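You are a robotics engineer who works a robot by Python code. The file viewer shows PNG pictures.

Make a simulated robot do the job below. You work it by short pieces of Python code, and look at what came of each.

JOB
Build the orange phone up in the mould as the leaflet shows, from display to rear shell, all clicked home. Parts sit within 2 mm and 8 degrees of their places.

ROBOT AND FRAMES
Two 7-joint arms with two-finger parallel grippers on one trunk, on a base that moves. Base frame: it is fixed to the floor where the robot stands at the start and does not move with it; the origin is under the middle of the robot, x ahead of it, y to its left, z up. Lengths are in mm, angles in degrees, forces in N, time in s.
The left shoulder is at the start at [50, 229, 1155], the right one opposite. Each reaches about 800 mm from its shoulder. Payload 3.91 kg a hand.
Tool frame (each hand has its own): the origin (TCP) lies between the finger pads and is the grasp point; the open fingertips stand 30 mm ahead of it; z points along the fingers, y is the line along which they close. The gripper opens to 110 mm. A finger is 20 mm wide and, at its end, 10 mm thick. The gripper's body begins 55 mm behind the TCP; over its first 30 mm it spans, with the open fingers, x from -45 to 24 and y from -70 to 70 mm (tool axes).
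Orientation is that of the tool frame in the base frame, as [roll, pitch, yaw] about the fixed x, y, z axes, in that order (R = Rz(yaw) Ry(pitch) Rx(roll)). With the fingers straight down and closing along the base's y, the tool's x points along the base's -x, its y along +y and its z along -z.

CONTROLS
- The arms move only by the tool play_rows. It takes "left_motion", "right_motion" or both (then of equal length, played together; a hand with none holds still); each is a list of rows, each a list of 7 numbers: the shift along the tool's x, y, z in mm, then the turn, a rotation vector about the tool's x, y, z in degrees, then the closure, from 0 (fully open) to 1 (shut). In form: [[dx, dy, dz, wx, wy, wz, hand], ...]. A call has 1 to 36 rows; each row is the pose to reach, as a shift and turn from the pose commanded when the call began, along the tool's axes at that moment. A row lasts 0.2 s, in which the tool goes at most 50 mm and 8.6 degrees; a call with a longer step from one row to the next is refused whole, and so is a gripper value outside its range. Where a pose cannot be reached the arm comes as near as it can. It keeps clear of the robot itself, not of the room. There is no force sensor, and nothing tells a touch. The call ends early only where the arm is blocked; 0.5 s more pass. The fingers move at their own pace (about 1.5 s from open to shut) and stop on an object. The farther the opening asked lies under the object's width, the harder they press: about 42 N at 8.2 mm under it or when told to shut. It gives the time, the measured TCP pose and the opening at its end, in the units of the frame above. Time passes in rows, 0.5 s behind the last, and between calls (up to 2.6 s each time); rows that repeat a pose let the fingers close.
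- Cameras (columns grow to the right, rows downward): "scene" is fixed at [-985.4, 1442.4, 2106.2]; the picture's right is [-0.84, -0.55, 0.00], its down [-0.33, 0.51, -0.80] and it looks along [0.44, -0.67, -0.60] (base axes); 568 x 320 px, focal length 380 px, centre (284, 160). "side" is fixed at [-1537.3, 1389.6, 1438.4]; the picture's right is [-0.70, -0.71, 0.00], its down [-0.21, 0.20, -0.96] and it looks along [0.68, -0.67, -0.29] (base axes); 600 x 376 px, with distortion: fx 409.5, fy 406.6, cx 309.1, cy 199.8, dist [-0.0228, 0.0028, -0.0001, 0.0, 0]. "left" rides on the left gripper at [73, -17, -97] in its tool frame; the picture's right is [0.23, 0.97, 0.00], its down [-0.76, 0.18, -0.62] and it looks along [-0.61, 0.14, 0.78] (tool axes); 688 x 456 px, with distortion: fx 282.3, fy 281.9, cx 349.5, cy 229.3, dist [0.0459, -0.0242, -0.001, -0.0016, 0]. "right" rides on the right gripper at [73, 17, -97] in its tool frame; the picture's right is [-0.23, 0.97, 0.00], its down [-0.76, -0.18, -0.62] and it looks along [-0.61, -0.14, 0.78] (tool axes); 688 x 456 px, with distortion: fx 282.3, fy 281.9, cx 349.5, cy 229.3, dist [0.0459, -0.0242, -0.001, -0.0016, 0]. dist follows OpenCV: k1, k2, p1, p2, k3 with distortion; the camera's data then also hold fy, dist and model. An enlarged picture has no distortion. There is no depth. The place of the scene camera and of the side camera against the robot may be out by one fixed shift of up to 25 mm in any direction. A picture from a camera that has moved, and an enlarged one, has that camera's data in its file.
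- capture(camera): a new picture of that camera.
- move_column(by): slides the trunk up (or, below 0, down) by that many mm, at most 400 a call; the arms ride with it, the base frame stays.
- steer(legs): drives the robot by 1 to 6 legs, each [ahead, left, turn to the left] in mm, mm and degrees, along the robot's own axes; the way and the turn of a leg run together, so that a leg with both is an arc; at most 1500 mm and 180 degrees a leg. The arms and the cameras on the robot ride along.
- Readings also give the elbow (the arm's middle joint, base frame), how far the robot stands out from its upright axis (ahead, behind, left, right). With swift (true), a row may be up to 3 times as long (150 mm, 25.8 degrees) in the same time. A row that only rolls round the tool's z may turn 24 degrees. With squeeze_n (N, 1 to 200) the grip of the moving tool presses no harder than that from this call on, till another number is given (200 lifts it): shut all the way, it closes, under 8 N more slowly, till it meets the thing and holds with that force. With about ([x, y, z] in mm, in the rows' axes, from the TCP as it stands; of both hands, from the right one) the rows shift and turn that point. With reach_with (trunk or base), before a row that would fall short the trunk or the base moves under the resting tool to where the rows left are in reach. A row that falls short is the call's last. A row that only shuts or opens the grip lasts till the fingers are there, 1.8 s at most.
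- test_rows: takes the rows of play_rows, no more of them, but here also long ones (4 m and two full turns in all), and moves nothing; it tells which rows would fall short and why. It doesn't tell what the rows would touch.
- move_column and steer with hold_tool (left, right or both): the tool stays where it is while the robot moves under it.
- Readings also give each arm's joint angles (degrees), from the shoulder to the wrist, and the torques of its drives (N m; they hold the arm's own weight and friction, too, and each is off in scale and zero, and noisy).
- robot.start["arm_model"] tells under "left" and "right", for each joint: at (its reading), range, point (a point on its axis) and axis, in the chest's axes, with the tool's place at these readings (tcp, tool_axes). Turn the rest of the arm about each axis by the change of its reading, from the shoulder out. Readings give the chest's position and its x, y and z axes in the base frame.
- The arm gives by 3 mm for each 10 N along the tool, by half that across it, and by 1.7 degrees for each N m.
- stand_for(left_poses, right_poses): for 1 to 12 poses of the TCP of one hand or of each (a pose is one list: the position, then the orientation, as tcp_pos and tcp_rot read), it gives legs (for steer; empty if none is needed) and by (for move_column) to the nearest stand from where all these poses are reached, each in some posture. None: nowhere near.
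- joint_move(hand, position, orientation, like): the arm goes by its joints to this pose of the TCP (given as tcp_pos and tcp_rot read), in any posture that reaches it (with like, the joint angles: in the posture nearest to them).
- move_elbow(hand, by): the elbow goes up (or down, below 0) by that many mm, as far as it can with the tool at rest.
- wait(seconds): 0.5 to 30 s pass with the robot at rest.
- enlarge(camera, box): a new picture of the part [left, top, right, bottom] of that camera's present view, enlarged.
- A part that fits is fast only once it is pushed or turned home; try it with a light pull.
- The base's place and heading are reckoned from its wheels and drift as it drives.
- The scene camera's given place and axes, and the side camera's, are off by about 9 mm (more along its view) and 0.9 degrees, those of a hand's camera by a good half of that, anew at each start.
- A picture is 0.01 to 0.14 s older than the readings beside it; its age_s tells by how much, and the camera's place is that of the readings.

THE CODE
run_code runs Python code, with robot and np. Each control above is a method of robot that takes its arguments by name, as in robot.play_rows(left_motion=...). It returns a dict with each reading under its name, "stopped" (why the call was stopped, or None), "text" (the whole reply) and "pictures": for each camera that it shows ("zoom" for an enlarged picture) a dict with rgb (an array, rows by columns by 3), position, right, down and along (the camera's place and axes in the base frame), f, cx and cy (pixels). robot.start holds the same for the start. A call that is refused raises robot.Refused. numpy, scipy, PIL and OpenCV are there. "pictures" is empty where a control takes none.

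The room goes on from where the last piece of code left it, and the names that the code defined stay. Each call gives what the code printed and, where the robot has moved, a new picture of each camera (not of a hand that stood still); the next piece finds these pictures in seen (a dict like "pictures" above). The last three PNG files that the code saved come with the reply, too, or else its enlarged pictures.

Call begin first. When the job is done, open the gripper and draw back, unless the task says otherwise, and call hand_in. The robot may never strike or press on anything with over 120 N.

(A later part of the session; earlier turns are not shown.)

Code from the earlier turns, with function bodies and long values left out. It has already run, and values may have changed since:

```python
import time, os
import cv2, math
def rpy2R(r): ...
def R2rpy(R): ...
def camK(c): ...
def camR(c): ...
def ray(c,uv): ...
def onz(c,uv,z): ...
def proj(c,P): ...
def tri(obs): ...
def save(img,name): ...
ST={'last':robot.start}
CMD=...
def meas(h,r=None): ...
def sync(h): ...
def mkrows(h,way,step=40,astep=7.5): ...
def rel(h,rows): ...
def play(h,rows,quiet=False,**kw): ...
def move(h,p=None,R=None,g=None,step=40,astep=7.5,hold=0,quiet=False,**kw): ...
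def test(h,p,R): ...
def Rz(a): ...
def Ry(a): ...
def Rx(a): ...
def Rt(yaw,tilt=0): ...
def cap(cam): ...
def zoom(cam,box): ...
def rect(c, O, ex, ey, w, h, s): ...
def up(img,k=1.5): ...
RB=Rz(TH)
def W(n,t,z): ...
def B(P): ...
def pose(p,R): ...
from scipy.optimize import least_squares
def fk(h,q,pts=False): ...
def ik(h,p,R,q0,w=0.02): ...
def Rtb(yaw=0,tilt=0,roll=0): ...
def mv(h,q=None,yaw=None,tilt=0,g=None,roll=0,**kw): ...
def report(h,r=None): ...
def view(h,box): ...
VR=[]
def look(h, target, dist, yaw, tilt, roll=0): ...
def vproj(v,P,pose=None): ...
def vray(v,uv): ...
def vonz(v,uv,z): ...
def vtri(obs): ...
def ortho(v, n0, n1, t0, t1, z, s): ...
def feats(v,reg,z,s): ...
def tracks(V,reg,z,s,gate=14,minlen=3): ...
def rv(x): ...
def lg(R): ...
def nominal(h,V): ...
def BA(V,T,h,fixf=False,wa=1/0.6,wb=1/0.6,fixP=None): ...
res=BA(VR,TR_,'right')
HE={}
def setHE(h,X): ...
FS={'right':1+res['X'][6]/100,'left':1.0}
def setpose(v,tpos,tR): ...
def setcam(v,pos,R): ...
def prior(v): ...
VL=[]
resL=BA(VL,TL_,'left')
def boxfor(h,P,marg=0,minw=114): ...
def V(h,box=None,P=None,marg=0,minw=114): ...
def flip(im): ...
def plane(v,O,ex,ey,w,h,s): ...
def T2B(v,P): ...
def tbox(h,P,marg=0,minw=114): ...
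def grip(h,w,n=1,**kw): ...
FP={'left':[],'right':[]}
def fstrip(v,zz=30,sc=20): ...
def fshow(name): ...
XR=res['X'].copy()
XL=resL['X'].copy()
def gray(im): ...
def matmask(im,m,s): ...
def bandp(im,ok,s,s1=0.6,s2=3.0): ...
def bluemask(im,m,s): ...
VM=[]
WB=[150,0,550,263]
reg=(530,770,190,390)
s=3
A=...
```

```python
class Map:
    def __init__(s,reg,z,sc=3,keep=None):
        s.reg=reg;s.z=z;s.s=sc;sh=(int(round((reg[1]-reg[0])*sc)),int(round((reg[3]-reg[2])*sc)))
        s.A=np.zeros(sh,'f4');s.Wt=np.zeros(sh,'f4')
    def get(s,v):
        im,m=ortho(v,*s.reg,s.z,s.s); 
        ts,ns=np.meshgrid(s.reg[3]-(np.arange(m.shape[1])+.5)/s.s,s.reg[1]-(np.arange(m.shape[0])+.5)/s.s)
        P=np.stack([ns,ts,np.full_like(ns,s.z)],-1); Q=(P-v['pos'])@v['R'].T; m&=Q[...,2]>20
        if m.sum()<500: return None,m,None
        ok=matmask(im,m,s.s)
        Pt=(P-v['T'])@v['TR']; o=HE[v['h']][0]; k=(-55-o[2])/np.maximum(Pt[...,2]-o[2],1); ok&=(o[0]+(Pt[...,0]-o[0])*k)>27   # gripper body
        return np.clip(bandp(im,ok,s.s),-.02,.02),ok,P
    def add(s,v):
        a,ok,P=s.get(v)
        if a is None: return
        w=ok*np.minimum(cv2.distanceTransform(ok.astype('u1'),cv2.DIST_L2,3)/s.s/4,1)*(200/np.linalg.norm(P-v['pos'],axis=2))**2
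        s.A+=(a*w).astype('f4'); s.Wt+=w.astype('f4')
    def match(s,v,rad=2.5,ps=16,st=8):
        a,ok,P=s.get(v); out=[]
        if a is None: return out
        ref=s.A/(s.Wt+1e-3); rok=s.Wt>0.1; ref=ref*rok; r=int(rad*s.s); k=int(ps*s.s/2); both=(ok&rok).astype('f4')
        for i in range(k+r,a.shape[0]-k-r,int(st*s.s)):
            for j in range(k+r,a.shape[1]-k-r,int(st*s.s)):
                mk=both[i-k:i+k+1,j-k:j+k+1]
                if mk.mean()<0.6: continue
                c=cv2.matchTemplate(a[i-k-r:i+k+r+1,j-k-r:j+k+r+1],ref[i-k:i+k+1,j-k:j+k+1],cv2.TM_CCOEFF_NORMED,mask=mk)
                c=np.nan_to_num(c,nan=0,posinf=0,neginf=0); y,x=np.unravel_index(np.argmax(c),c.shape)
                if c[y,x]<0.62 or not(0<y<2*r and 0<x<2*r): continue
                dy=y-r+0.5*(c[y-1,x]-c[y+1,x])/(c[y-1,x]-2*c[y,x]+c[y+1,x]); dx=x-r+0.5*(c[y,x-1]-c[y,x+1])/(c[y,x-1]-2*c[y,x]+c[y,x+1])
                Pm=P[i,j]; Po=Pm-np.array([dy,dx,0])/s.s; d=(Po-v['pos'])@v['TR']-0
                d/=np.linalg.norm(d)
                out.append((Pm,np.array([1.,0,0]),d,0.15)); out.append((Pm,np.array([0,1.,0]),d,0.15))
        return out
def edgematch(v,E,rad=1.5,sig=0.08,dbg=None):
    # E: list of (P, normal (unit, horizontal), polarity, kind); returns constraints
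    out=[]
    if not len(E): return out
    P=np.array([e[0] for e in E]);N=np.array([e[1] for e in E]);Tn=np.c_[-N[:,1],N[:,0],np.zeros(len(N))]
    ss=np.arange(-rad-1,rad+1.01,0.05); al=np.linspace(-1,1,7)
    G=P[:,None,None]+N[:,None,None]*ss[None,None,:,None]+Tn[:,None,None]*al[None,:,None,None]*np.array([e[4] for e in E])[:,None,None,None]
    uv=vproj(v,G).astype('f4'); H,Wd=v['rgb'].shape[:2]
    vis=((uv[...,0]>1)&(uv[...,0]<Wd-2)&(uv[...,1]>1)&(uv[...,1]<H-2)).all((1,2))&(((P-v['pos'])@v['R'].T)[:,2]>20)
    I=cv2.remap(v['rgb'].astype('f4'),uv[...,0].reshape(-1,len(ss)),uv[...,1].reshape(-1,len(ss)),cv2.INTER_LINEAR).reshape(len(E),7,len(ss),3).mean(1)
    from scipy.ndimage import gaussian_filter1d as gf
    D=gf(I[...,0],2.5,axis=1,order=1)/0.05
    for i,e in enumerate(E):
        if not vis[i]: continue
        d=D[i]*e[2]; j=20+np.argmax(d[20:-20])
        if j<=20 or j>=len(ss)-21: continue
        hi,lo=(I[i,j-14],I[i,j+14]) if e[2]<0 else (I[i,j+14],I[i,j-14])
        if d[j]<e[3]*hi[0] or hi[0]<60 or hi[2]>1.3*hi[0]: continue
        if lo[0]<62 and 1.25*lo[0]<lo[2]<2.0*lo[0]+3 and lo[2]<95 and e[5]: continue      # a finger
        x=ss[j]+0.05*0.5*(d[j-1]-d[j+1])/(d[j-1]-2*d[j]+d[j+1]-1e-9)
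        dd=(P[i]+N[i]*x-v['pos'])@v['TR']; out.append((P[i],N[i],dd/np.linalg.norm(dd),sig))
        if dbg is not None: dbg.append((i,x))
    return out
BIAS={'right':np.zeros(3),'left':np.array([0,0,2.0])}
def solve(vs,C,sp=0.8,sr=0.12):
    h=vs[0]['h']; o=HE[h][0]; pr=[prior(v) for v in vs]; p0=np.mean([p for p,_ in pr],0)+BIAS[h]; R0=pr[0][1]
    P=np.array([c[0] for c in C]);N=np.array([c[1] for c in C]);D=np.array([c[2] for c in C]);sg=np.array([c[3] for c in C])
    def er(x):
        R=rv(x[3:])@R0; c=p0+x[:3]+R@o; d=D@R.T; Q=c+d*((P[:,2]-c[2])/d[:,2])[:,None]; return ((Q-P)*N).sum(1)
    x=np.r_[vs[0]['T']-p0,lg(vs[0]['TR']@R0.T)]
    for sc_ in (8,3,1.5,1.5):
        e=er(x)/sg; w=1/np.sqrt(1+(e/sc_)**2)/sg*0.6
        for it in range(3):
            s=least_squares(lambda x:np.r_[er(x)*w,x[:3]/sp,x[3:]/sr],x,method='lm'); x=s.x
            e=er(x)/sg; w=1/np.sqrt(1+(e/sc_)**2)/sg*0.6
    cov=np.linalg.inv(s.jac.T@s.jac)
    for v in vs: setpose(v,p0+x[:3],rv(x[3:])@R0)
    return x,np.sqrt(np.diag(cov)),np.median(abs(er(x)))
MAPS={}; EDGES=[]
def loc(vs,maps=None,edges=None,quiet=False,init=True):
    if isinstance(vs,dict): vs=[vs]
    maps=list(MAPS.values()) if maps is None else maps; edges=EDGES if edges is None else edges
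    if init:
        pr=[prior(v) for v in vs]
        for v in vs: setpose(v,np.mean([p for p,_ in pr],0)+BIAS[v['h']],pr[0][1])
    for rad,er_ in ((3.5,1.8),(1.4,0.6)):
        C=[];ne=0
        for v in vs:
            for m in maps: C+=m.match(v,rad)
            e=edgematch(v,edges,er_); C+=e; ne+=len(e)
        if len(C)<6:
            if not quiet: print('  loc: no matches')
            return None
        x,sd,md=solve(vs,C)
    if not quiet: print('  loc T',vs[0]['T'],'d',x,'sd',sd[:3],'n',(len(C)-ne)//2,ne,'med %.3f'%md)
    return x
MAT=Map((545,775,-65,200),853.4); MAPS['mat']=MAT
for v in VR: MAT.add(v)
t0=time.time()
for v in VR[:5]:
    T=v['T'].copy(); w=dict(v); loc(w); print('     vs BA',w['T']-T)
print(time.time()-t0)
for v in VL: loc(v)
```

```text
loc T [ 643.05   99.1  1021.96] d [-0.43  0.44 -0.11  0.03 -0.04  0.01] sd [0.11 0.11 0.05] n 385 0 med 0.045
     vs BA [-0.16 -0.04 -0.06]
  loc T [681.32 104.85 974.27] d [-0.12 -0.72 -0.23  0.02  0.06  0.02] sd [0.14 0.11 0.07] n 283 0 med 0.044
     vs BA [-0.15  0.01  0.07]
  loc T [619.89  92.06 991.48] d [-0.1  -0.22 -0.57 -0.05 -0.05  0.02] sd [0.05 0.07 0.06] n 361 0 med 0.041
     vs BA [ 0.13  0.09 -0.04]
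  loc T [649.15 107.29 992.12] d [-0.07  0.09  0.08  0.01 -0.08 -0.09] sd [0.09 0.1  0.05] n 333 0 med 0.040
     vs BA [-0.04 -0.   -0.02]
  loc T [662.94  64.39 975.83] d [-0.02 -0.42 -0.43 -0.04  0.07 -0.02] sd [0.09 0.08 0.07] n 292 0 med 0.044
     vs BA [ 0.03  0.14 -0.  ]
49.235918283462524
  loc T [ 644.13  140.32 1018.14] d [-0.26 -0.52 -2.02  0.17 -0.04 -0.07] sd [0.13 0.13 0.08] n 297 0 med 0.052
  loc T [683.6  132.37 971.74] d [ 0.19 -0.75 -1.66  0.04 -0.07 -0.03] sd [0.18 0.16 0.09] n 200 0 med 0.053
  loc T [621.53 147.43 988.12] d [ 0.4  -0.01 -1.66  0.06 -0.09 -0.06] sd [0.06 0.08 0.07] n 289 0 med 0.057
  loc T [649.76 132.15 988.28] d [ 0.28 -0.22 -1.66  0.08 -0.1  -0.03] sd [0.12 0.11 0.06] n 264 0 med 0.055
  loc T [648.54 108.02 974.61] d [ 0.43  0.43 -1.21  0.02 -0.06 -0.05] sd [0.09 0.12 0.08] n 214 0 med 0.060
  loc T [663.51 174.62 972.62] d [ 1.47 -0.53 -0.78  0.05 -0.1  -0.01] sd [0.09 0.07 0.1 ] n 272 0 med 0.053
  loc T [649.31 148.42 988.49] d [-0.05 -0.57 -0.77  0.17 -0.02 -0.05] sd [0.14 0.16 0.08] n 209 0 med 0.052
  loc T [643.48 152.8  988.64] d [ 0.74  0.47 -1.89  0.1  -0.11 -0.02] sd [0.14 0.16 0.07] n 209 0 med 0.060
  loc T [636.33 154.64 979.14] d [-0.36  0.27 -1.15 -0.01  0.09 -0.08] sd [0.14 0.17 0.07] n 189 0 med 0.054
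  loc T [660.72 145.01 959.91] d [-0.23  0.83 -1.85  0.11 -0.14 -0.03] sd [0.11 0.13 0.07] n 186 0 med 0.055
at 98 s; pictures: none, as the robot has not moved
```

```python
BIAS['left']=np.array([0.25,0,0.5])
cv2.setNumThreads(2)
def _match(s,v,rad=2.5,ps=16):
    a,ok,P=s.get(v); out=[]
    if a is None: return out
    ref=(s.A/(s.Wt+1e-3)).astype('f4'); rok=s.Wt>0.1; ref=ref*rok; r=int(rad*s.s); k=int(ps*s.s/2); both=(ok&rok).astype('f4'); a=a.astype('f4')
    cov=cv2.blur(both,(2*k+1,2*k+1)); st=int((14 if rad>2 else 11)*s.s)
    refm=ref*both
    for i in range(k+r,a.shape[0]-k-r,st):
        for j in range(k+r,a.shape[1]-k-r,st):
            if cov[i,j]<0.55: continue
            A=a[i-k-r:i+k+r+1,j-k-r:j+k+r+1]; T=refm[i-k:i+k+1,j-k:j+k+1]
            c=cv2.matchTemplate(A,T,cv2.TM_CCORR)/np.sqrt(np.maximum(cv2.matchTemplate(A*A,both[i-k:i+k+1,j-k:j+k+1],cv2.TM_CCORR),1e-9)*(T*T).sum())
            y,x=np.unravel_index(np.argmax(c),c.shape)
            if c[y,x]<0.62 or not(0<y<2*r and 0<x<2*r): continue
            dy=y-r+0.5*(c[y-1,x]-c[y+1,x])/(c[y-1,x]-2*c[y,x]+c[y+1,x]); dx=x-r+0.5*(c[y,x-1]-c[y,x+1])/(c[y,x-1]-2*c[y,x]+c[y,x+1])
            Pm=P[i,j]; d=(Pm-np.array([dy,dx,0])/s.s-v['pos'])@v['TR']; d/=np.linalg.norm(d)
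            out.append((Pm,np.array([1.,0,0]),d,0.1)); out.append((Pm,np.array([0,1.,0]),d,0.1))
    return out
Map.match=_match
t0=time.time()
for v in VM: loc(v)
print(time.time()-t0, os.cpu_count())
# mould: n,t,yaw,z,half length out, half width out, half length in, half width in, half gap
def mould_edges(m,inner=True):
    n,t,yw,z,Lo,Wo,Li,Wi,G=m; R=Rz(yw); c=np.array([n,t,z]); E=[]
    def seg(a,b,N,th=0.25):
        L=np.linalg.norm(np.subtract(b,a)); k=max(1,int(L/4))
        for u in (np.arange(k)+.5)/k: E.append((c+R@np.r_[np.array(a)+u*np.subtract(b,a),0],R@np.r_[N,0.],-1,th,1.5,True))
    for sx in (1,-1):
        seg((sx*Lo,-44),(sx*Lo,44),(sx,0))
        if inner: seg((sx*Li,-34),(sx*Li,34),(-sx,0))
        for sy in (1,-1):
            seg((sx*27,sy*Wo),(sx*87,sy*Wo),(0,sy))
            seg((sx*G,sy*40),(sx*G,sy*50),(-sx,0))
            if inner: seg((sx*27,sy*Wi),(sx*77,sy*Wi),(0,-sy))
    return E
def fit_mould(m,Vs,rads=(2.5,1.0,0.6)):
    for rad in rads:
        E=mould_edges(m); obs=[]
        for v in Vs:
            dbg=[]; C=edgematch(v,E,rad,dbg=dbg); obs+=[(i,v['pos'],v['TR']@c[2]) for (i,_),c in zip(dbg,C)]
        I=np.array([o[0] for o in obs]);c=np.array([o[1] for o in obs]);d=np.array([o[2] for o in obs])
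        def f(m):
            E=mould_edges(m); P=np.array([e[0] for e in E])[I];N=np.array([e[1] for e in E])[I]
            return ((c+d*((P[:,2]-c[:,2])/d[:,2])[:,None]-P)*N).sum(1)
        s=least_squares(f,m,loss='cauchy',f_scale=0.3*rad); m=s.x; print(m,len(I),np.median(abs(s.fun)))
    return m
MO=fit_mould(np.array([646.5,273.8,0.4,862,95,52.5,80,37.5,25]),VM)
```

```text
loc T [ 647.28  276.88 1004.19] d [ 0.63 -0.4  -0.54  0.08 -0.13 -0.11] sd [0.22 0.16 0.22] n 59 0 med 0.049
  loc T [693.41 266.73 972.07] d [-0.03 -0.47 -0.61  0.03 -0.05 -0.02] sd [0.26 0.22 0.23] n 42 0 med 0.067
  loc T [623.48 282.12 946.43] d [-0.02 -0.51 -0.07 -0.01  0.02  0.05] sd [0.23 0.21 0.35] n 21 0 med 0.068
  loc T [713.13 282.38 946.62] d [-0.13 -0.1  -0.08 -0.03 -0.01 -0.05] sd [0.24 0.21 0.35] n 21 0 med 0.039
  loc T [646.67 291.07 975.41] d [-0.12  0.66  0.12  0.02 -0.01  0.01] sd [0.41 0.31 0.65] n 7 0 med 0.029
  loc T [650.72 265.45 974.52] d [ 0.5  -1.02 -0.38 -0.03 -0.1   0.19] sd [0.19 0.12 0.17] n 61 0 med 0.062
  loc T [656.13 229.71 974.8 ] d [-0.32 -0.52 -0.1   0.23 -0.05 -0.01] sd [0.16 0.12 0.16] n 82 0 med 0.076
  loc T [655.24 340.39 974.68] d [ 0.18 -0.54  0.33 -0.05 -0.01 -0.  ] sd [0.43 0.48 0.61] n 6 0 med 0.034
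7.155121088027954 2
[647.27 273.86   0.5  864.4   93.24  52.06  78.39  37.45  25.04] 1039 0.09115109975476705
[647.3  273.84   0.49 864.48  93.14  52.02  78.34  37.42  25.01] 1087 0.08290878930978313
[647.3  273.83   0.48 864.53  93.12  51.99  78.31  37.4   24.99] 1088 0.07918148754436675
at 98 s; pictures: none, as the robot has not moved
```

```python
for it in range(3):
    EDGES=mould_edges(MO)
    for v in VM: loc(v,quiet=it<2,init=False)
    MO=fit_mould(MO,VM,(0.6,))
EDGES=mould_edges(MO)
def sweep(Vs,reg,zs,s=4,mask=matmask):
    out=[]
    for z in zs:
        A=[]
        for v in Vs:
            im,m=ortho(v,*reg,z,s); ok=mask(im,m,s); A.append((np.clip(bandp(im,ok,s),-.02,.02),ok))
        sc=[]
        for i in range(len(A)):
            for j in range(i):
                ok=A[j][1]&A[i][1]
                if ok.sum()>300*s*s: sc.append(np.corrcoef(A[j][0][ok],A[i][0][ok])[0,1])
        out.append(np.mean(sc))
    k=np.argmax(out); sl=slice(max(0,k-2),k+3); c=np.polyfit(np.array(zs)[sl]-zs[k],np.array(out)[sl],2)
    return zs[k]-c[1]/2/c[0],max(out)
print('floor',sweep(VM,(578,716,244,304),np.arange(855,864,1.)))
mv('left',(680,480,1020),-13,quiet=True)
VB=[]
pl=[((860,495,860),270,-13,0,0),((860,495,860),240,-13,15,0),((850,580,860),200,0,0,0),((850,495,860),190,0,0,0),((850,420,860),220,0,8,0),((850,500,860),240,-13,8,-20),((850,540,860),240,-13,5,18)]
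for tgt,d,y,t,ro in pl:
    q=look('left',tgt,d,y,t,ro); print(q,test('left',W(*q),Rtb(y,t,ro))[:150])
```

```text
[647.32 273.83   0.48 864.53  93.06  51.99  78.29  37.4   25.01] 1089 0.04352070329062944
[647.34 273.83   0.47 864.54  93.04  51.99  78.27  37.4   25.02] 1088 0.0429752302306378
  loc T [ 647.37  276.94 1004.15] d [ 0.72 -0.34 -0.58  0.06 -0.08 -0.08] sd [0.11 0.07 0.05] n 59 145 med 0.042
  loc T [693.38 266.72 972.21] d [-0.06 -0.48 -0.46  0.04 -0.08 -0.04] sd [0.11 0.09 0.05] n 42 143 med 0.058
  loc T [623.7  281.96 946.5 ] d [ 0.19 -0.67 -0.    0.06  0.08 -0.  ] sd [0.06 0.07 0.05] n 22 145 med 0.060
  loc T [713.28 282.14 946.19] d [ 0.02 -0.33 -0.52 -0.02 -0.03 -0.07] sd [0.13 0.08 0.06] n 21 97 med 0.029
  loc T [647.23 291.22 975.29] d [ 0.43  0.81  0.    0.02  0.1  -0.07] sd [0.12 0.12 0.05] n 7 158 med 0.048
  loc T [650.92 265.52 974.63] d [ 0.7  -0.94 -0.27 -0.02 -0.01  0.18] sd [0.08 0.04 0.04] n 61 160 med 0.067
  loc T [656.09 229.9  974.78] d [-0.36 -0.33 -0.12  0.17 -0.02  0.02] sd [0.07 0.06 0.04] n 82 131 med 0.060
  loc T [655.92 339.96 973.84] d [ 0.86 -0.96 -0.52 -0.08 -0.01 -0.09] sd [0.13 0.09 0.11] n 6 110 med 0.036
[647.35 273.83   0.47 864.54  93.03  51.99  78.27  37.4   25.01] 1089 0.0426671669041467
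floor (np.float64(860.2703207709956), np.float64(0.7978033100109643))
[ 861.52  495.13 1022.82] every row is in reach
[835.59 503.   991.82] every row is in reach
[870.   584.76 955.46] every row is in reach
[872.65 500.37 945.84] every row is in reach
[848.6  423.53 975.64] every row is in reach
[852.91 548.57 985.18] every row is in reach
[839.43 502.21 988.44] every row is in reach
at 99 s; pictures: scene, left, side
```

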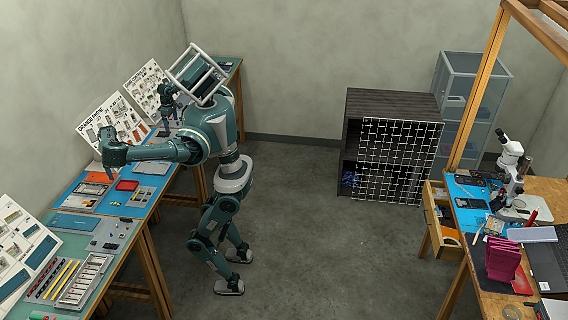

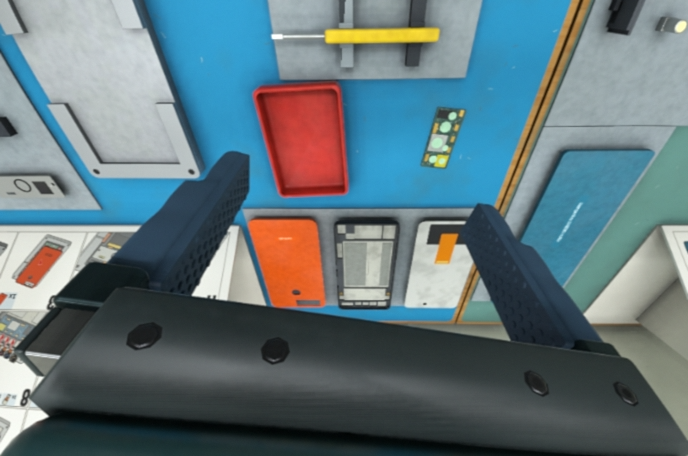

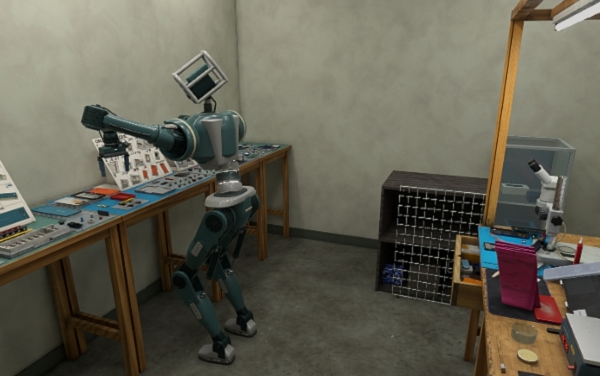

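```python
pl=[((850,495,860),270,-13,0,0),((860,495,860),240,-13,15,0),((850,580,860),200,0,0,0),((850,495,860),190,0,0,0),((850,500,860),240,-13,8,-20),((800,470,860),260,-13,5,0)]
for tgt,d,y,t,ro in pl:
    q=look('left',tgt,d,y,t,ro); r=mv('left',q,y,t,roll=ro,hold=1)
    if r['stopped']: break
    VB.append(V('left',WB))
reg=(760,970,330,660)
save(np.vstack([ortho(VB[i],*reg,862,3)[0] for i in (1,5)]),'b.png')
```

```text
left t 100.4 B [ 850.58  496.42 1021.8 ] err [-0.95  1.29 -1.02] rerr [-0.14 -0.17 -0.1 ] w 109.8 stop None
left t 101.2 B [834.52 502.44 992.1 ] err [-1.07 -0.56  0.28] rerr [ 0.33 -0.28  0.  ] w 109.8 stop None
left t 102.4 B [869.09 584.52 954.8 ] err [-0.91 -0.24 -0.66] rerr [-0.2  0.  -0.1] w 109.8 stop None
left t 103.6 B [871.65 499.54 946.1 ] err [-1.   -0.83  0.26] rerr [-0.1 -0.1 -0.1] w 109.8 stop None
left t 105.0 B [852.41 547.39 985.4 ] err [-0.5  -1.18  0.22] rerr [ 0.12 -0.34 -0.27] w 109.8 stop None
left t 106.4 B [ 791.19  473.94 1012.7 ] err [-0.03  0.8  -0.28] rerr [-0.16 -0.27  0.19] w 109.8 stop None
at 106 s; pictures: scene, left, side, b.png
```

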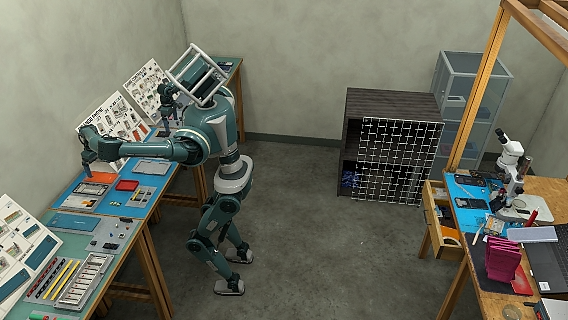

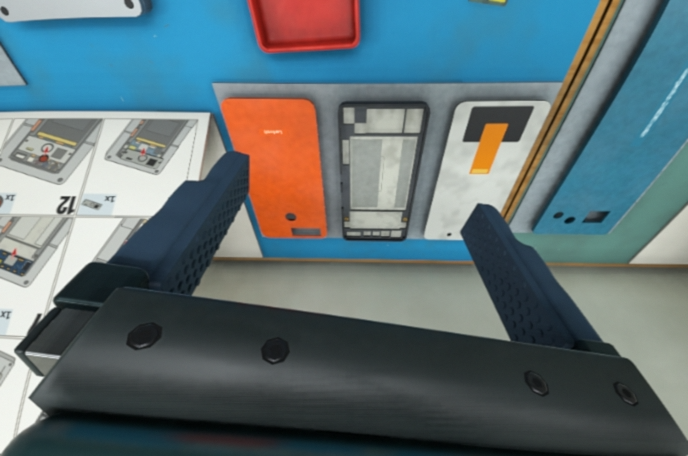

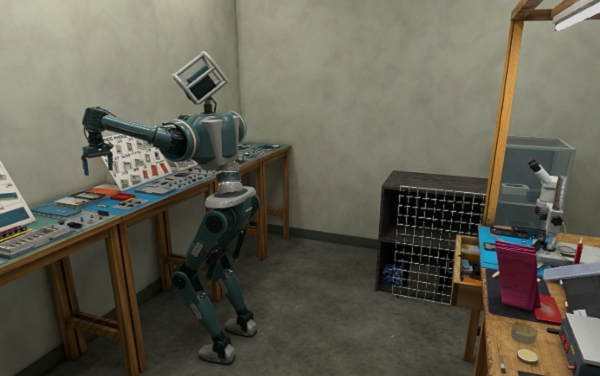

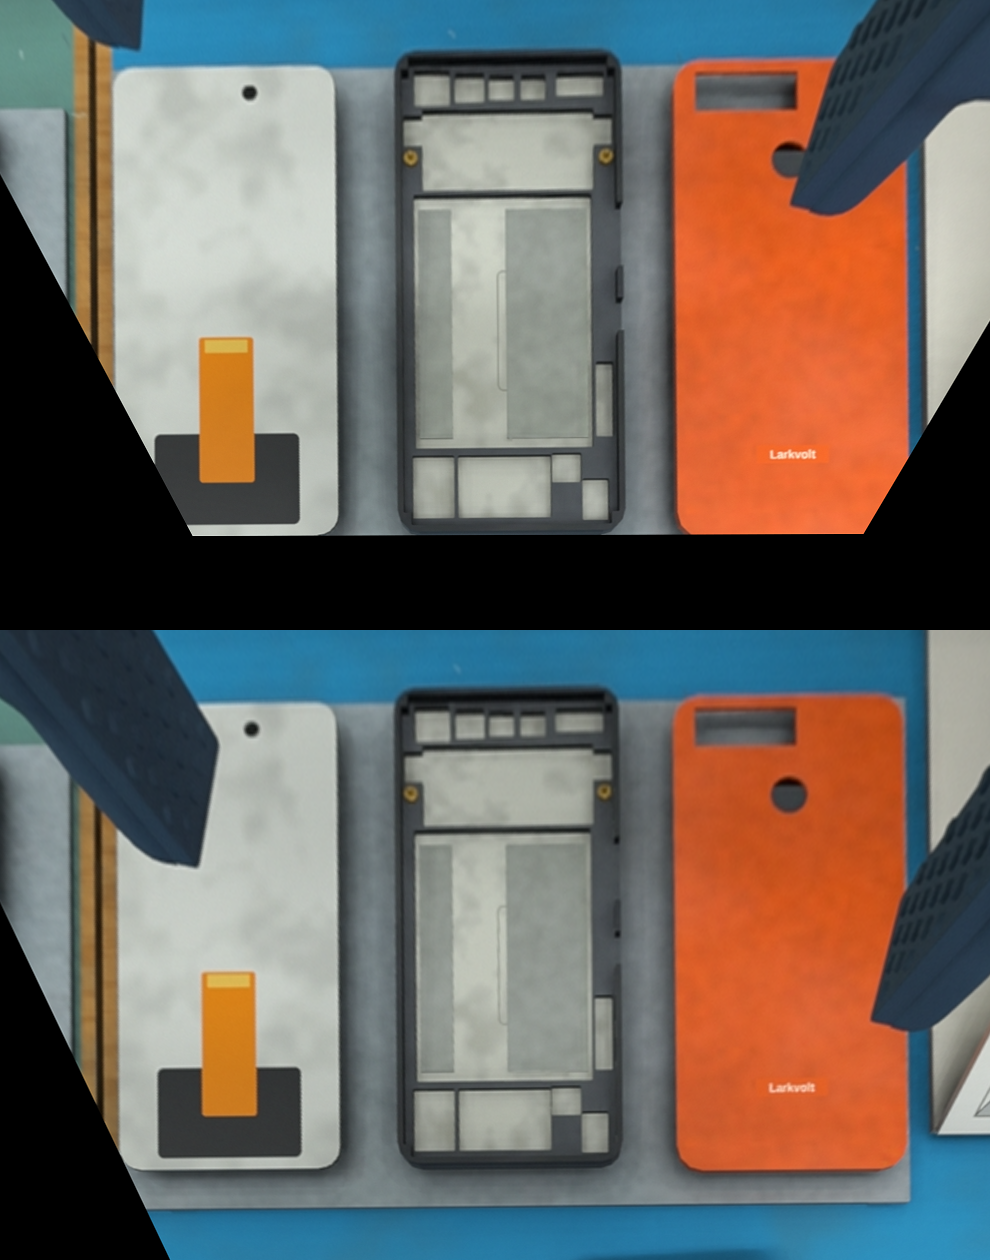

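```python
mv('left',(680,480,1030),-13,20,quiet=True)
q=(660,490,965); print(test('left',W(*q),Rtb(-13,45)))
x,e=ik('left',W(*q),Rtb(-13,45),np.array(ST['last']['left_joint angles'])); print(x,e,B(fk('left',x,True))[[3,5]])
mv('left',q,-13,45,hold=1)
vlow=[V('left',P=[(790,tt,860)],minw=150) for tt in (585,490,385)]
for v,nm in zip(vlow,'abc'): save(flip(v['rgb']),nm+'.png')
```

```text
every row is in reach
[ 25.42  71.92 -40.19 144.    34.23 -66.85  55.06] 1.9210792900939975 [[ 375.8   777.45 1078.28]
 [ 531.31  521.07 1099.36]]
left t 108.8 B [661.42 488.42 967.1 ] err [ 1.42 -1.58  2.1 ] rerr [0.15 1.3  0.06] w 109.8 stop None
at 109 s; pictures: scene, left, side, a.png, b.png, c.png
```

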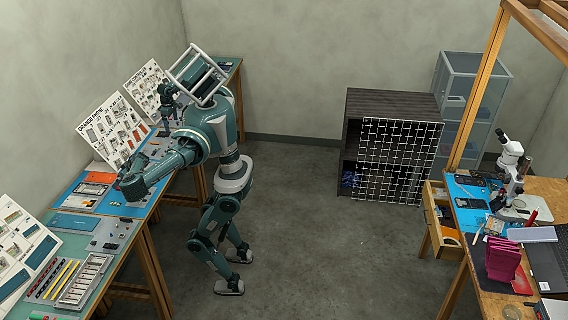

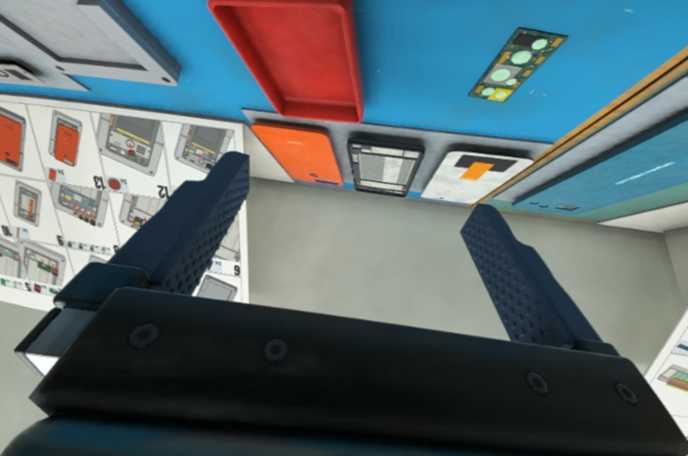

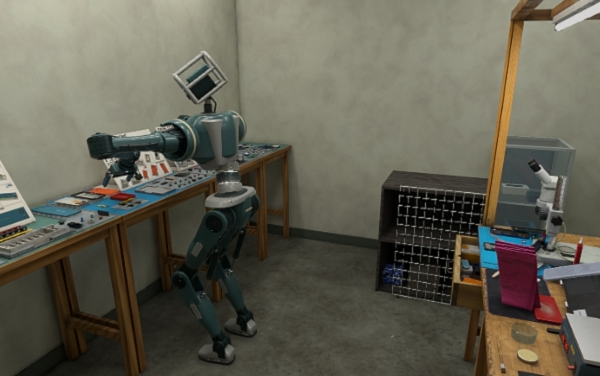

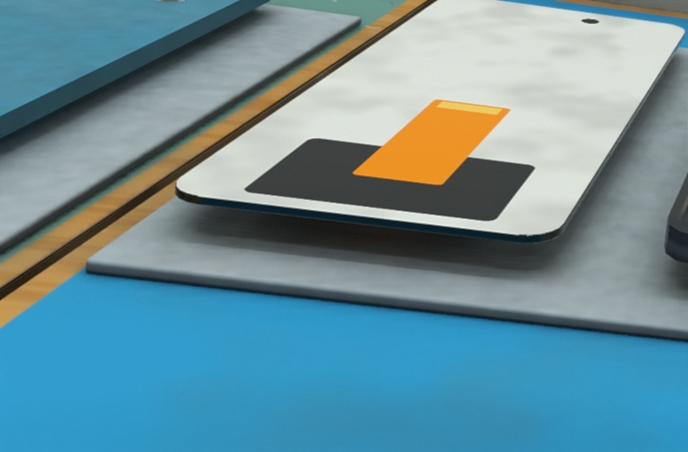

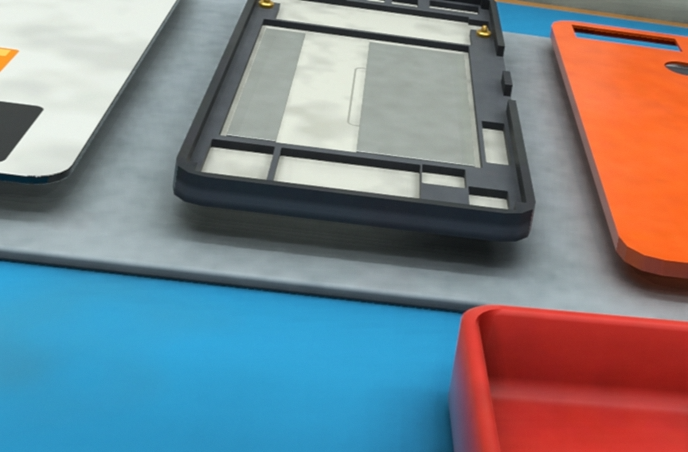

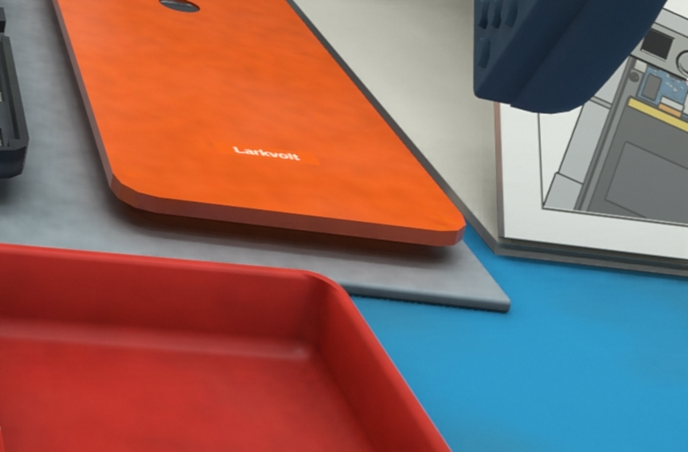

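```python
MAT2=Map((765,945,352,625),853.4)
def BA2(Vs,T):
    # poses only, with priors; hand-eye fixed
    nv=len(Vs); vi=np.array([i for t in T for i,_ in t]); pi=np.array([k for k,t in enumerate(T) for _ in t]); uv=np.array([u for t in T for _,u in t])
    pr=[prior(v) for v in Vs]; p0=np.array([p+BIAS[v['h']] for (p,_),v in zip(pr,Vs)]); R0=np.array([R for _,R in pr])
    dt=np.array([vray(Vs[i],u)@Vs[i]['TR'] for i,u in zip(vi,uv)]); o=np.array([HE[v['h']][0] for v in Vs])
    w=np.ones(len(vi))
    def er(x,pts=False):
        x=x.reshape(nv,6); R=rv(x[:,3:])@R0; c=p0+x[:,:3]+np.einsum('nij,nj->ni',R,o); d=np.einsum('nij,nj->ni',R[vi],dt)
        M=(np.eye(3)-d[:,:,None]*d[:,None,:]); Mw=M*(w**2)[:,None,None]; A=np.zeros((len(T),3,3)); b=np.zeros((len(T),3))
        np.add.at(A,pi,Mw); np.add.at(b,pi,np.einsum('nij,nj->ni',Mw,c[vi])); P=np.linalg.solve(A+1e-9*np.eye(3),b[...,None])[...,0]
        e=np.einsum('nij,nj->ni',M,P[pi]-c[vi])
        return (e,P) if pts else e
    x=np.zeros(6*nv); sg=np.tile([.45,.45,.45,.08,.08,.08],nv)
    for sc_ in (0.6,0.3,0.15,0.1,0.1):
        w=1/np.sqrt(1+(np.linalg.norm(er(x),axis=1)/sc_)**2)
        x=least_squares(lambda x:np.r_[(er(x)*w[:,None]).ravel()/0.1,x/sg],x,method='lm').x
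    e,P=er(x,True)
    for v,p,R,xx in zip(Vs,p0,R0,x.reshape(nv,6)): setpose(v,p+xx[:3],rv(xx[3:])@R)
    print(x.reshape(nv,6),np.median(np.linalg.norm(e,axis=1)))
    return P
TB=tracks(VB,(770,960,350,640),862,4,gate=6); print(len(TB),np.bincount([i for t in TB for i,_ in t]))
PB=BA2(VB,TB)
for nm,(a,b) in dict(disp=(548,621),mid=(452,527),shell=(358,434)).items():
    k=(PB[:,1]>a)&(PB[:,1]<b)&(PB[:,0]>790)&(PB[:,0]<946); print(nm,np.percentile(PB[k,2],[10,30,50,70,90]))
print('mat',sweep(VB,(775,940,525,550),np.arange(849,858,1.)))
print('disp',sweep(VB,(860,935,552,615),np.arange(858,868,1.)))
print('mid',sweep(VB,(900,920,465,515),np.arange(858,868,1.)))
```

```text
94 [75 76 17 54 63 73]
[[-0.96 -0.06  0.55 -0.02  0.03  0.03]
 [ 0.01  0.1  -0.64  0.03  0.03  0.02]
 [-0.14 -0.25  0.03 -0.02  0.01 -0.02]
 [ 0.21  0.35 -0.38 -0.04 -0.01  0.02]
 [ 0.36 -0.33 -0.12 -0.03 -0.06 -0.03]
 [ 0.53  0.19  0.56  0.08 -0.02 -0.01]] 0.0633614452288151
disp [863.28 863.41 863.48 863.63 864.69]
mid [862.44 862.78 863.36 864.22 865.92]
shell [862.39 862.56 862.6  862.67 862.76]
mat (np.float64(854.4155757401201), np.float64(0.7668780340461))
disp (np.float64(863.6549885202487), np.float64(0.8395868849370806))
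mid (np.float64(862.3243755911482), np.float64(0.8569467796242046))
at 109 s; pictures: none, as the robot has not moved
```

```python
MAT2.z=854.4
def keepout(m,boxes):
    ts,ns=np.meshgrid(m.reg[3]-(np.arange(m.A.shape[1])+.5)/m.s,m.reg[1]-(np.arange(m.A.shape[0])+.5)/m.s)
    for n0,n1,t0,t1 in boxes:
        k=(ns>n0)&(ns<n1)&(ts>t0)&(ts<t1); m.A[k]=0; m.Wt[k]=0
for v in VB: MAT2.add(v)
keepout(MAT2,[(788,960,544,630),(788,960,450,529),(788,960,350,437)])
DISP=Map((850,945,549,620),863.6)
for v in VB: DISP.add(v)
def rect_edges(m,pol=-1,th=0.15,cr=8,fing=True):
    n,t,yw,z,L,Wd=m; R=Rz(yw); c=np.array([n,t,z]); E=[]
    for ax,(a,b) in enumerate(((L,Wd),(Wd,L))):
        k=max(2,int(2*(RL[1-ax]-cr)/4))
        for sg in (1,-1):
            for u in ((np.arange(k)+.5)/k*2-1)*(RL[1-ax]-cr):
                p=np.array([sg*a,u,0]) if ax==0 else np.array([u,sg*a,0]); N=np.array([sg,0,0.]) if ax==0 else np.array([0,sg,0.])
                E.append((c+R@p,R@N,pol,th,min(1.5,(RL[1-ax]-cr)/k),fing))
    return E
def fit_rect(m,Vs,free=(0,1,2,3,4,5),rads=(2.5,1.0,0.6),quiet=False,**kw):
    global RL
    m=np.array(m,float); RL=m[4:6].copy(); free=list(free)
    for rad in rads:
        E=rect_edges(m,**kw); obs=[]
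        for v in Vs:
            dbg=[]; C=edgematch(v,E,rad,dbg=dbg); obs+=[(i,v['pos'],v['TR']@c[2]) for (i,_),c in zip(dbg,C)]
        I=np.array([o[0] for o in obs]);c=np.array([o[1] for o in obs]);d=np.array([o[2] for o in obs])
        def f(x):
            mm=m.copy(); mm[free]=x; E=rect_edges(mm,**kw); P=np.array([e[0] for e in E])[I];N=np.array([e[1] for e in E])[I]
            return ((c+d*((P[:,2]-c[:,2])/d[:,2])[:,None]-P)*N).sum(1)
        s=least_squares(f,m[free],loss='cauchy',f_scale=0.25*rad); m[free]=s.x
    if not quiet: print(m,len(I),np.median(abs(s.fun)))
    return m
DI=fit_rect((868.5,584,0.4,863.5,78,37),VB)
SH=fit_rect((869.5,396.5,0.4,862.6,78.5,38),VB) if False else None
for v in vlow: setpose(v,prior(vlow[0])[0]+BIAS['left'],prior(vlow[0])[1])
def grid(im,x0,y0,s,step=5,sx=-1,sy=-1,minor=1):
    im=np.ascontiguousarray(im).copy(); H,Wd=im.shape[:2]
    for ax,(o,sg,N) in enumerate(((x0,sx,Wd),(y0,sy,H))):
        a,b=sorted((o,o+sg*N/s))
        for u in np.arange(math.ceil(a/minor)*minor,b,minor):
            k=int(round((u-o)*sg*s-.5)); big=abs(u/step-round(u/step))<1e-6; L=10 if big else 4
            if not 0<=k<N: continue
            if ax==0:
                im[:L,k]=(255,255,0); im[-L:,k]=(255,255,0)
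                if big: cv2.putText(im,'%g'%round(u,1),(k-12,22),0,0.38,(255,255,0),1,cv2.LINE_AA)
            else:
                im[k,:L]=(255,255,0); im[k,-L:]=(255,255,0)
                if big: cv2.putText(im,'%g'%round(u,1),(12,k+4),0,0.38,(255,255,0),1,cv2.LINE_AA)
    return im
a=grid(plane(vlow[0],(DI[0]-DI[4],600,868),(0,-1,0),(0,0,-1),55,14,20),600,868,20)
b=grid(plane(vlow[1],(790.5,505,872),(0,-1,0),(0,0,-1),55,14,20),505,872,20)
c=grid(plane(vlow[2],(790,410,868),(0,-1,0),(0,0,-1),55,14,20),410,868,20)
save(np.vstack([a,b,c]),'a.png')
```

```text
[868.64 584.27   0.48 863.37  77.61  36.64] 467 0.03025148601399316
at 109 s; pictures: a.png
```

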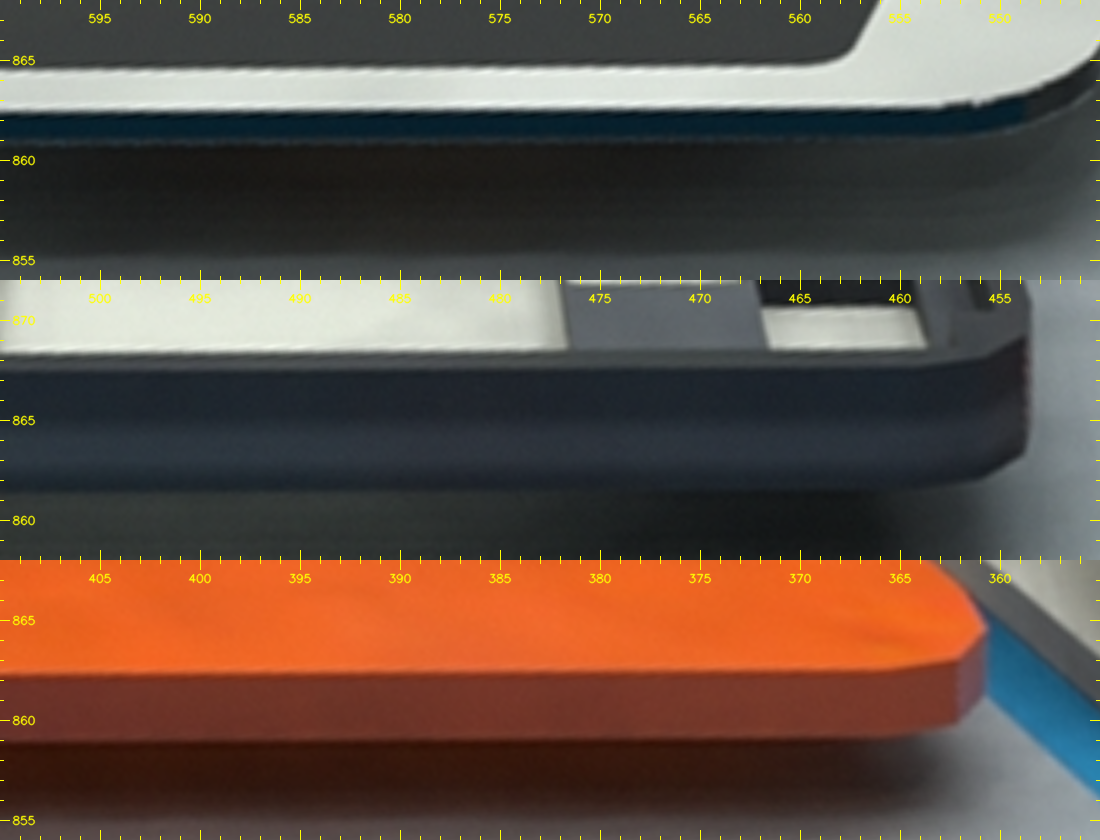

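```python
RL=DI[4:6]; DE=rect_edges(DI)
def Rb_(yaw,tilt=0,roll=0): return RB.T@Rtb(yaw,tilt,roll)
def cmdB(h): return B(CMD[h]['p']),RB.T@CMD[h]['R']
def nudge(h,dp=(0,0,0),dr=(0,0,0),hold=1,step=40,quiet=True,**kw):
    p,R=cmdB(h); return move(h,W(*(p+np.array(dp))),RB@rv(dr)@R,hold=hold,step=step,quiet=quiet,**kw)
LB=[120,0,580,302]
def where(h,maps=None,edges=None,quiet=True,box=None):
    v=V(h,box or LB); x=loc(v,maps,edges,quiet=quiet); v['ok']=x is not None
    if x is None: print('no fix')
    LASTV[h]=v
    return v
LASTV={}
def servo(h,p,R,maps=None,edges=None,tol=0.15,rtol=0.15,n=5,gain=1.0,box=None,verbose=True):
    p=np.array(p,float)
    for i in range(n+1):
        v=where(h,maps,edges,box=box); e=p-v['T']; er=lg(R@v['TR'].T)
        if verbose: print('  servo',v['T'],'e',e,'er',er,'cmd-T',cmdB(h)[0]-v['T'])
        if not v['ok'] or (abs(e).max()<tol and abs(er).max()<rtol) or i==n: break
        r=nudge(h,e*gain,er*gain)
        if r['stopped']: break
    return v
def gw(w): return float(np.clip(1-w/110,0,1))
mv('left',(720,540,1010),0,0,quiet=True)
mv('left',(DI[0],DI[1],930),DI[2],g=gw(84),hold=2)
mv('left',(DI[0],DI[1],903),DI[2],hold=1,step=15)
v=servo('left',(DI[0],DI[1],903),Rb_(DI[2]),[MAT2,DISP],DE)
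```

```text
left t 112.3 B [870.11 583.16 928.4 ] err [ 1.48 -1.11 -1.6 ] rerr [ 0.19  1.4  -0.28] w 83.5 stop None
left t 113.2 B [869.59 584.4  900.4 ] err [ 0.95  0.12 -2.6 ] rerr [ 0.29  1.3  -0.28] w 83.5 stop None
  servo [869.57 584.21 902.35] e [-0.93  0.06  0.65] er [-0.36 -1.28  0.32] cmd-T [-0.93  0.06  0.65]
  servo [869.14 583.45 903.08] e [-0.51  0.82 -0.08] er [-0.07  0.08 -0.23] cmd-T [-1.44  0.88  0.58]
  servo [868.33 585.29 903.29] e [ 0.3  -1.02 -0.29] er [-0.08  0.08 -0.23] cmd-T [-1.13 -0.14  0.28]
  servo [868.51 584.04 903.28] e [ 0.13  0.24 -0.28] er [-0.04  0.07  0.32] cmd-T [-1.   0.1  0. ]
  servo [868.55 584.04 902.09] e [0.09 0.23 0.91] er [-0.02 -0.42 -0.13] cmd-T [-0.91  0.33  0.92]
  servo [868.38 584.16 903.27] e [ 0.26  0.11 -0.27] er [ 0.44  0.15 -0.18] cmd-T [-0.66  0.44  0.65]
at 116 s; pictures: scene, left, side, 235_zoom.png, 237_zoom.png, 239_zoom.png
```

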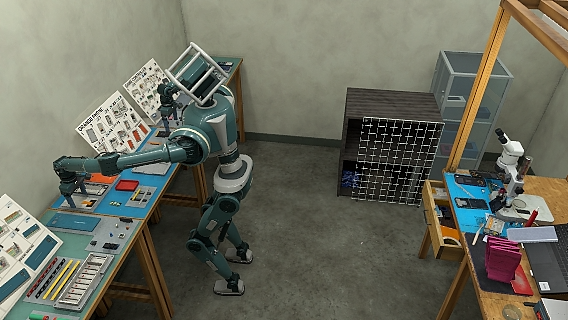

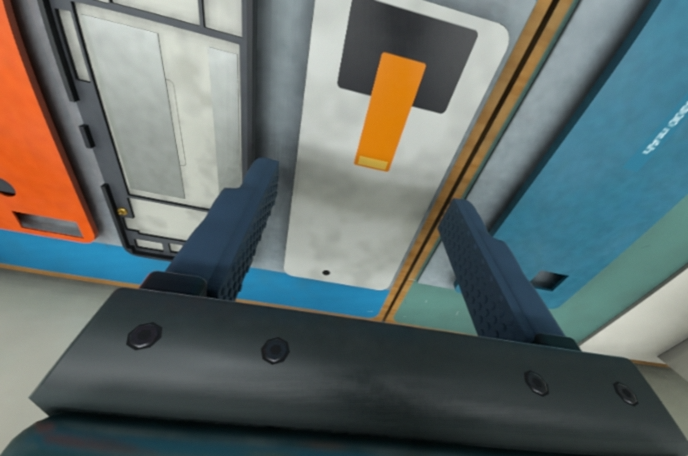

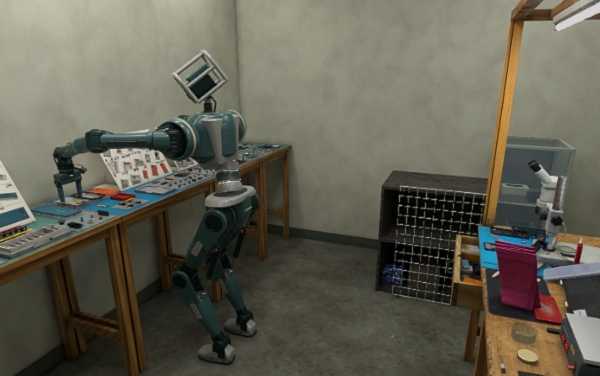

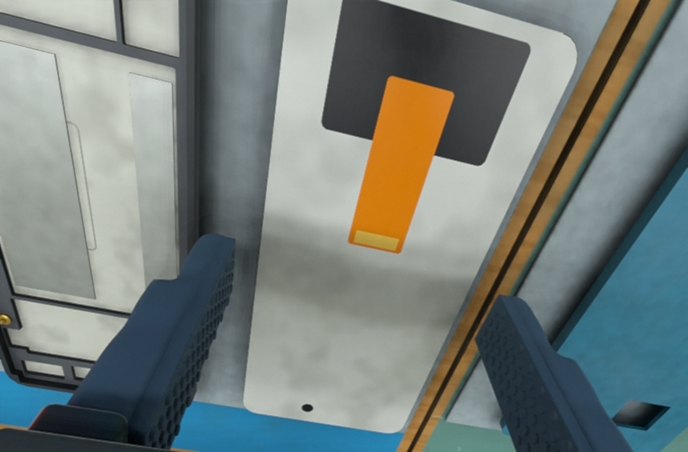

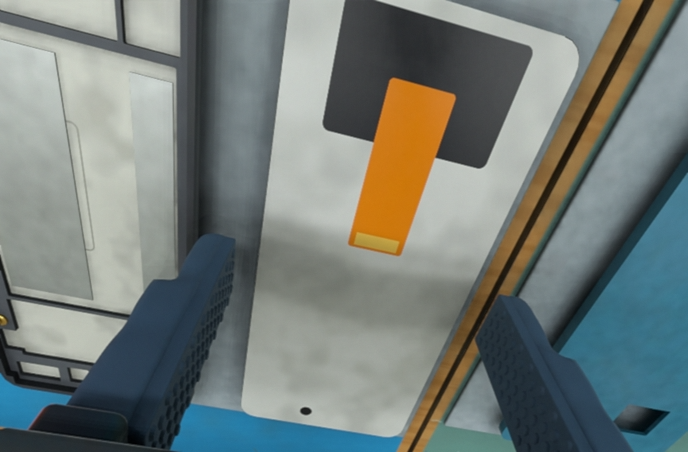

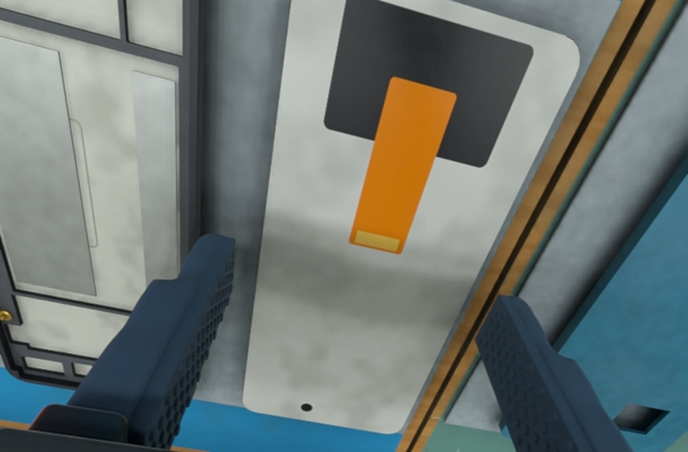

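```python
def adopt(h,v):
    CMD[h]['p']=W(*v['T']); CMD[h]['R']=RB@v['TR']
def steptest(h,steps,maps,edges,hold=1):
    v0=where(h,maps,edges); c=np.zeros(3)
    for s_ in steps:
        nudge(h,s_,hold=hold); c=c+s_; v=where(h,maps,edges)
        print(np.array(s_),'cum',c,'got',v['T']-v0['T'],'rot',lg(v['TR']@v0['TR'].T),np.array(ST['last'][h+'_joint angles']),np.array(ST['last']['chest position']))
steptest('left',[(0,0,0)]*2+[(0,.3,0)]*4+[(0,-.3,0)]*4+[(0,0,.3)]*3+[(0,0,-.3)]*3,[MAT2,DISP],DE)
def dummy(): save(np.zeros((2,2,3),np.uint8),'x.png')
dummy()
```

```text
[0 0 0] cum [0. 0. 0.] got [-0.04  0.02 -0.04] rot [-0.03  0.05 -0.02] [  92.2   33.6 -113.7   52.8  106.   -73.1   16.4] [ 138.9  347.5 1171.7]
[0 0 0] cum [0. 0. 0.] got [-0.09  0.06 -0.1 ] rot [-0.02  0.06 -0.02] [  92.2   33.6 -113.7   52.8  106.   -73.1   16.4] [ 138.9  347.5 1171.7]
[0.  0.3 0. ] cum [0.  0.3 0. ] got [ 0.38  0.61 -0.22] rot [-0.01  0.08 -0.06] [  92.1   33.6 -113.6   52.4  106.   -73.2   16.1] [ 138.9  347.5 1171.7]
[0.  0.3 0. ] cum [0.  0.6 0. ] got [0.45 0.87 0.05] rot [ 0.    0.03 -0.03] [  92.1   33.6 -113.6   52.4  106.   -73.2   16.1] [ 138.9  347.5 1171.7]
[0.  0.3 0. ] cum [0.  0.9 0. ] got [0.47 0.94 0.06] rot [ 0.02  0.03 -0.02] [  92.1   33.6 -113.6   52.4  106.   -73.2   16.1] [ 138.9  347.5 1171.7]
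[0.  0.3 0. ] cum [0.  1.2 0. ] got [0.43 0.93 0.02] rot [ 0.02  0.04 -0.02] [  92.1   33.6 -113.6   52.4  106.   -73.2   16.1] [ 138.9  347.5 1171.7]
[ 0.  -0.3  0. ] cum [0.  0.9 0. ] got [0.43 0.93 0.01] rot [-0.02  0.04 -0.03] [  92.1   33.6 -113.6   52.4  106.   -73.2   16.1] [ 138.9  347.5 1171.7]
[ 0.  -0.3  0. ] cum [0.  0.6 0. ] got [0.44 0.88 0.02] rot [ 0.01  0.03 -0.03] [  92.1   33.6 -113.6   52.4  106.   -73.2   16.1] [ 138.9  347.5 1171.7]
[ 0.  -0.3  0. ] cum [0.  0.3 0. ] got [0.43 0.89 0.02] rot [-0.    0.03 -0.03] [  92.1   33.6 -113.6   52.4  106.   -73.2   16.1] [ 138.9  347.5 1171.7]
[ 0.  -0.3  0. ] cum [ 0. -0.  0.] got [0.43 0.9  0.02] rot [ 0.    0.03 -0.03] [  92.1   33.6 -113.6   52.4  106.   -73.2   16.1] [ 138.9  347.5 1171.7]
[0.  0.  0.3] cum [ 0.  -0.   0.3] got [0.43 0.9  0.01] rot [ 0.01  0.03 -0.03] [  92.1   33.6 -113.6   52.4  106.   -73.2   16.1] [ 138.9  347.5 1171.7]
[0.  0.  0.3] cum [ 0.  -0.   0.6] got [0.45 0.9  0.02] rot [ 0.02  0.04 -0.02] [  92.1   33.6 -113.6   52.4  106.   -73.2   16.1] [ 138.9  347.5 1171.7]
[0.  0.  0.3] cum [ 0.  -0.   0.9] got [0.58 0.05 0.99] rot [-0.01  0.03 -0.01] [  92.2   33.5 -113.6   52.5  106.   -73.3   16.3] [ 138.9  347.5 1171.7]
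[ 0.   0.  -0.3] cum [ 0.  -0.   0.6] got [0.45 0.6  0.15] rot [ 0.02  0.05 -0.06] [  92.1   33.6 -113.6   52.5  106.   -73.3   16.1] [ 138.9  347.5 1171.7]
[ 0.   0.  -0.3] cum [ 0.  -0.   0.3] got [-0.53  0.73  0.05] rot [-0.03  0.06  0.  ] [  92.2   33.8 -113.6   52.9  105.9  -73.2   16.4] [ 138.8  347.6 1171.7]
[ 0.   0.  -0.3] cum [ 0. -0. -0.] got [-0.46  0.8   0.18] rot [-0.02  0.04 -0.01] [  92.2   33.8 -113.6   52.9  105.9  -73.2   16.4] [ 138.8  347.5 1171.7]
at 124 s; pictures: scene, side
```

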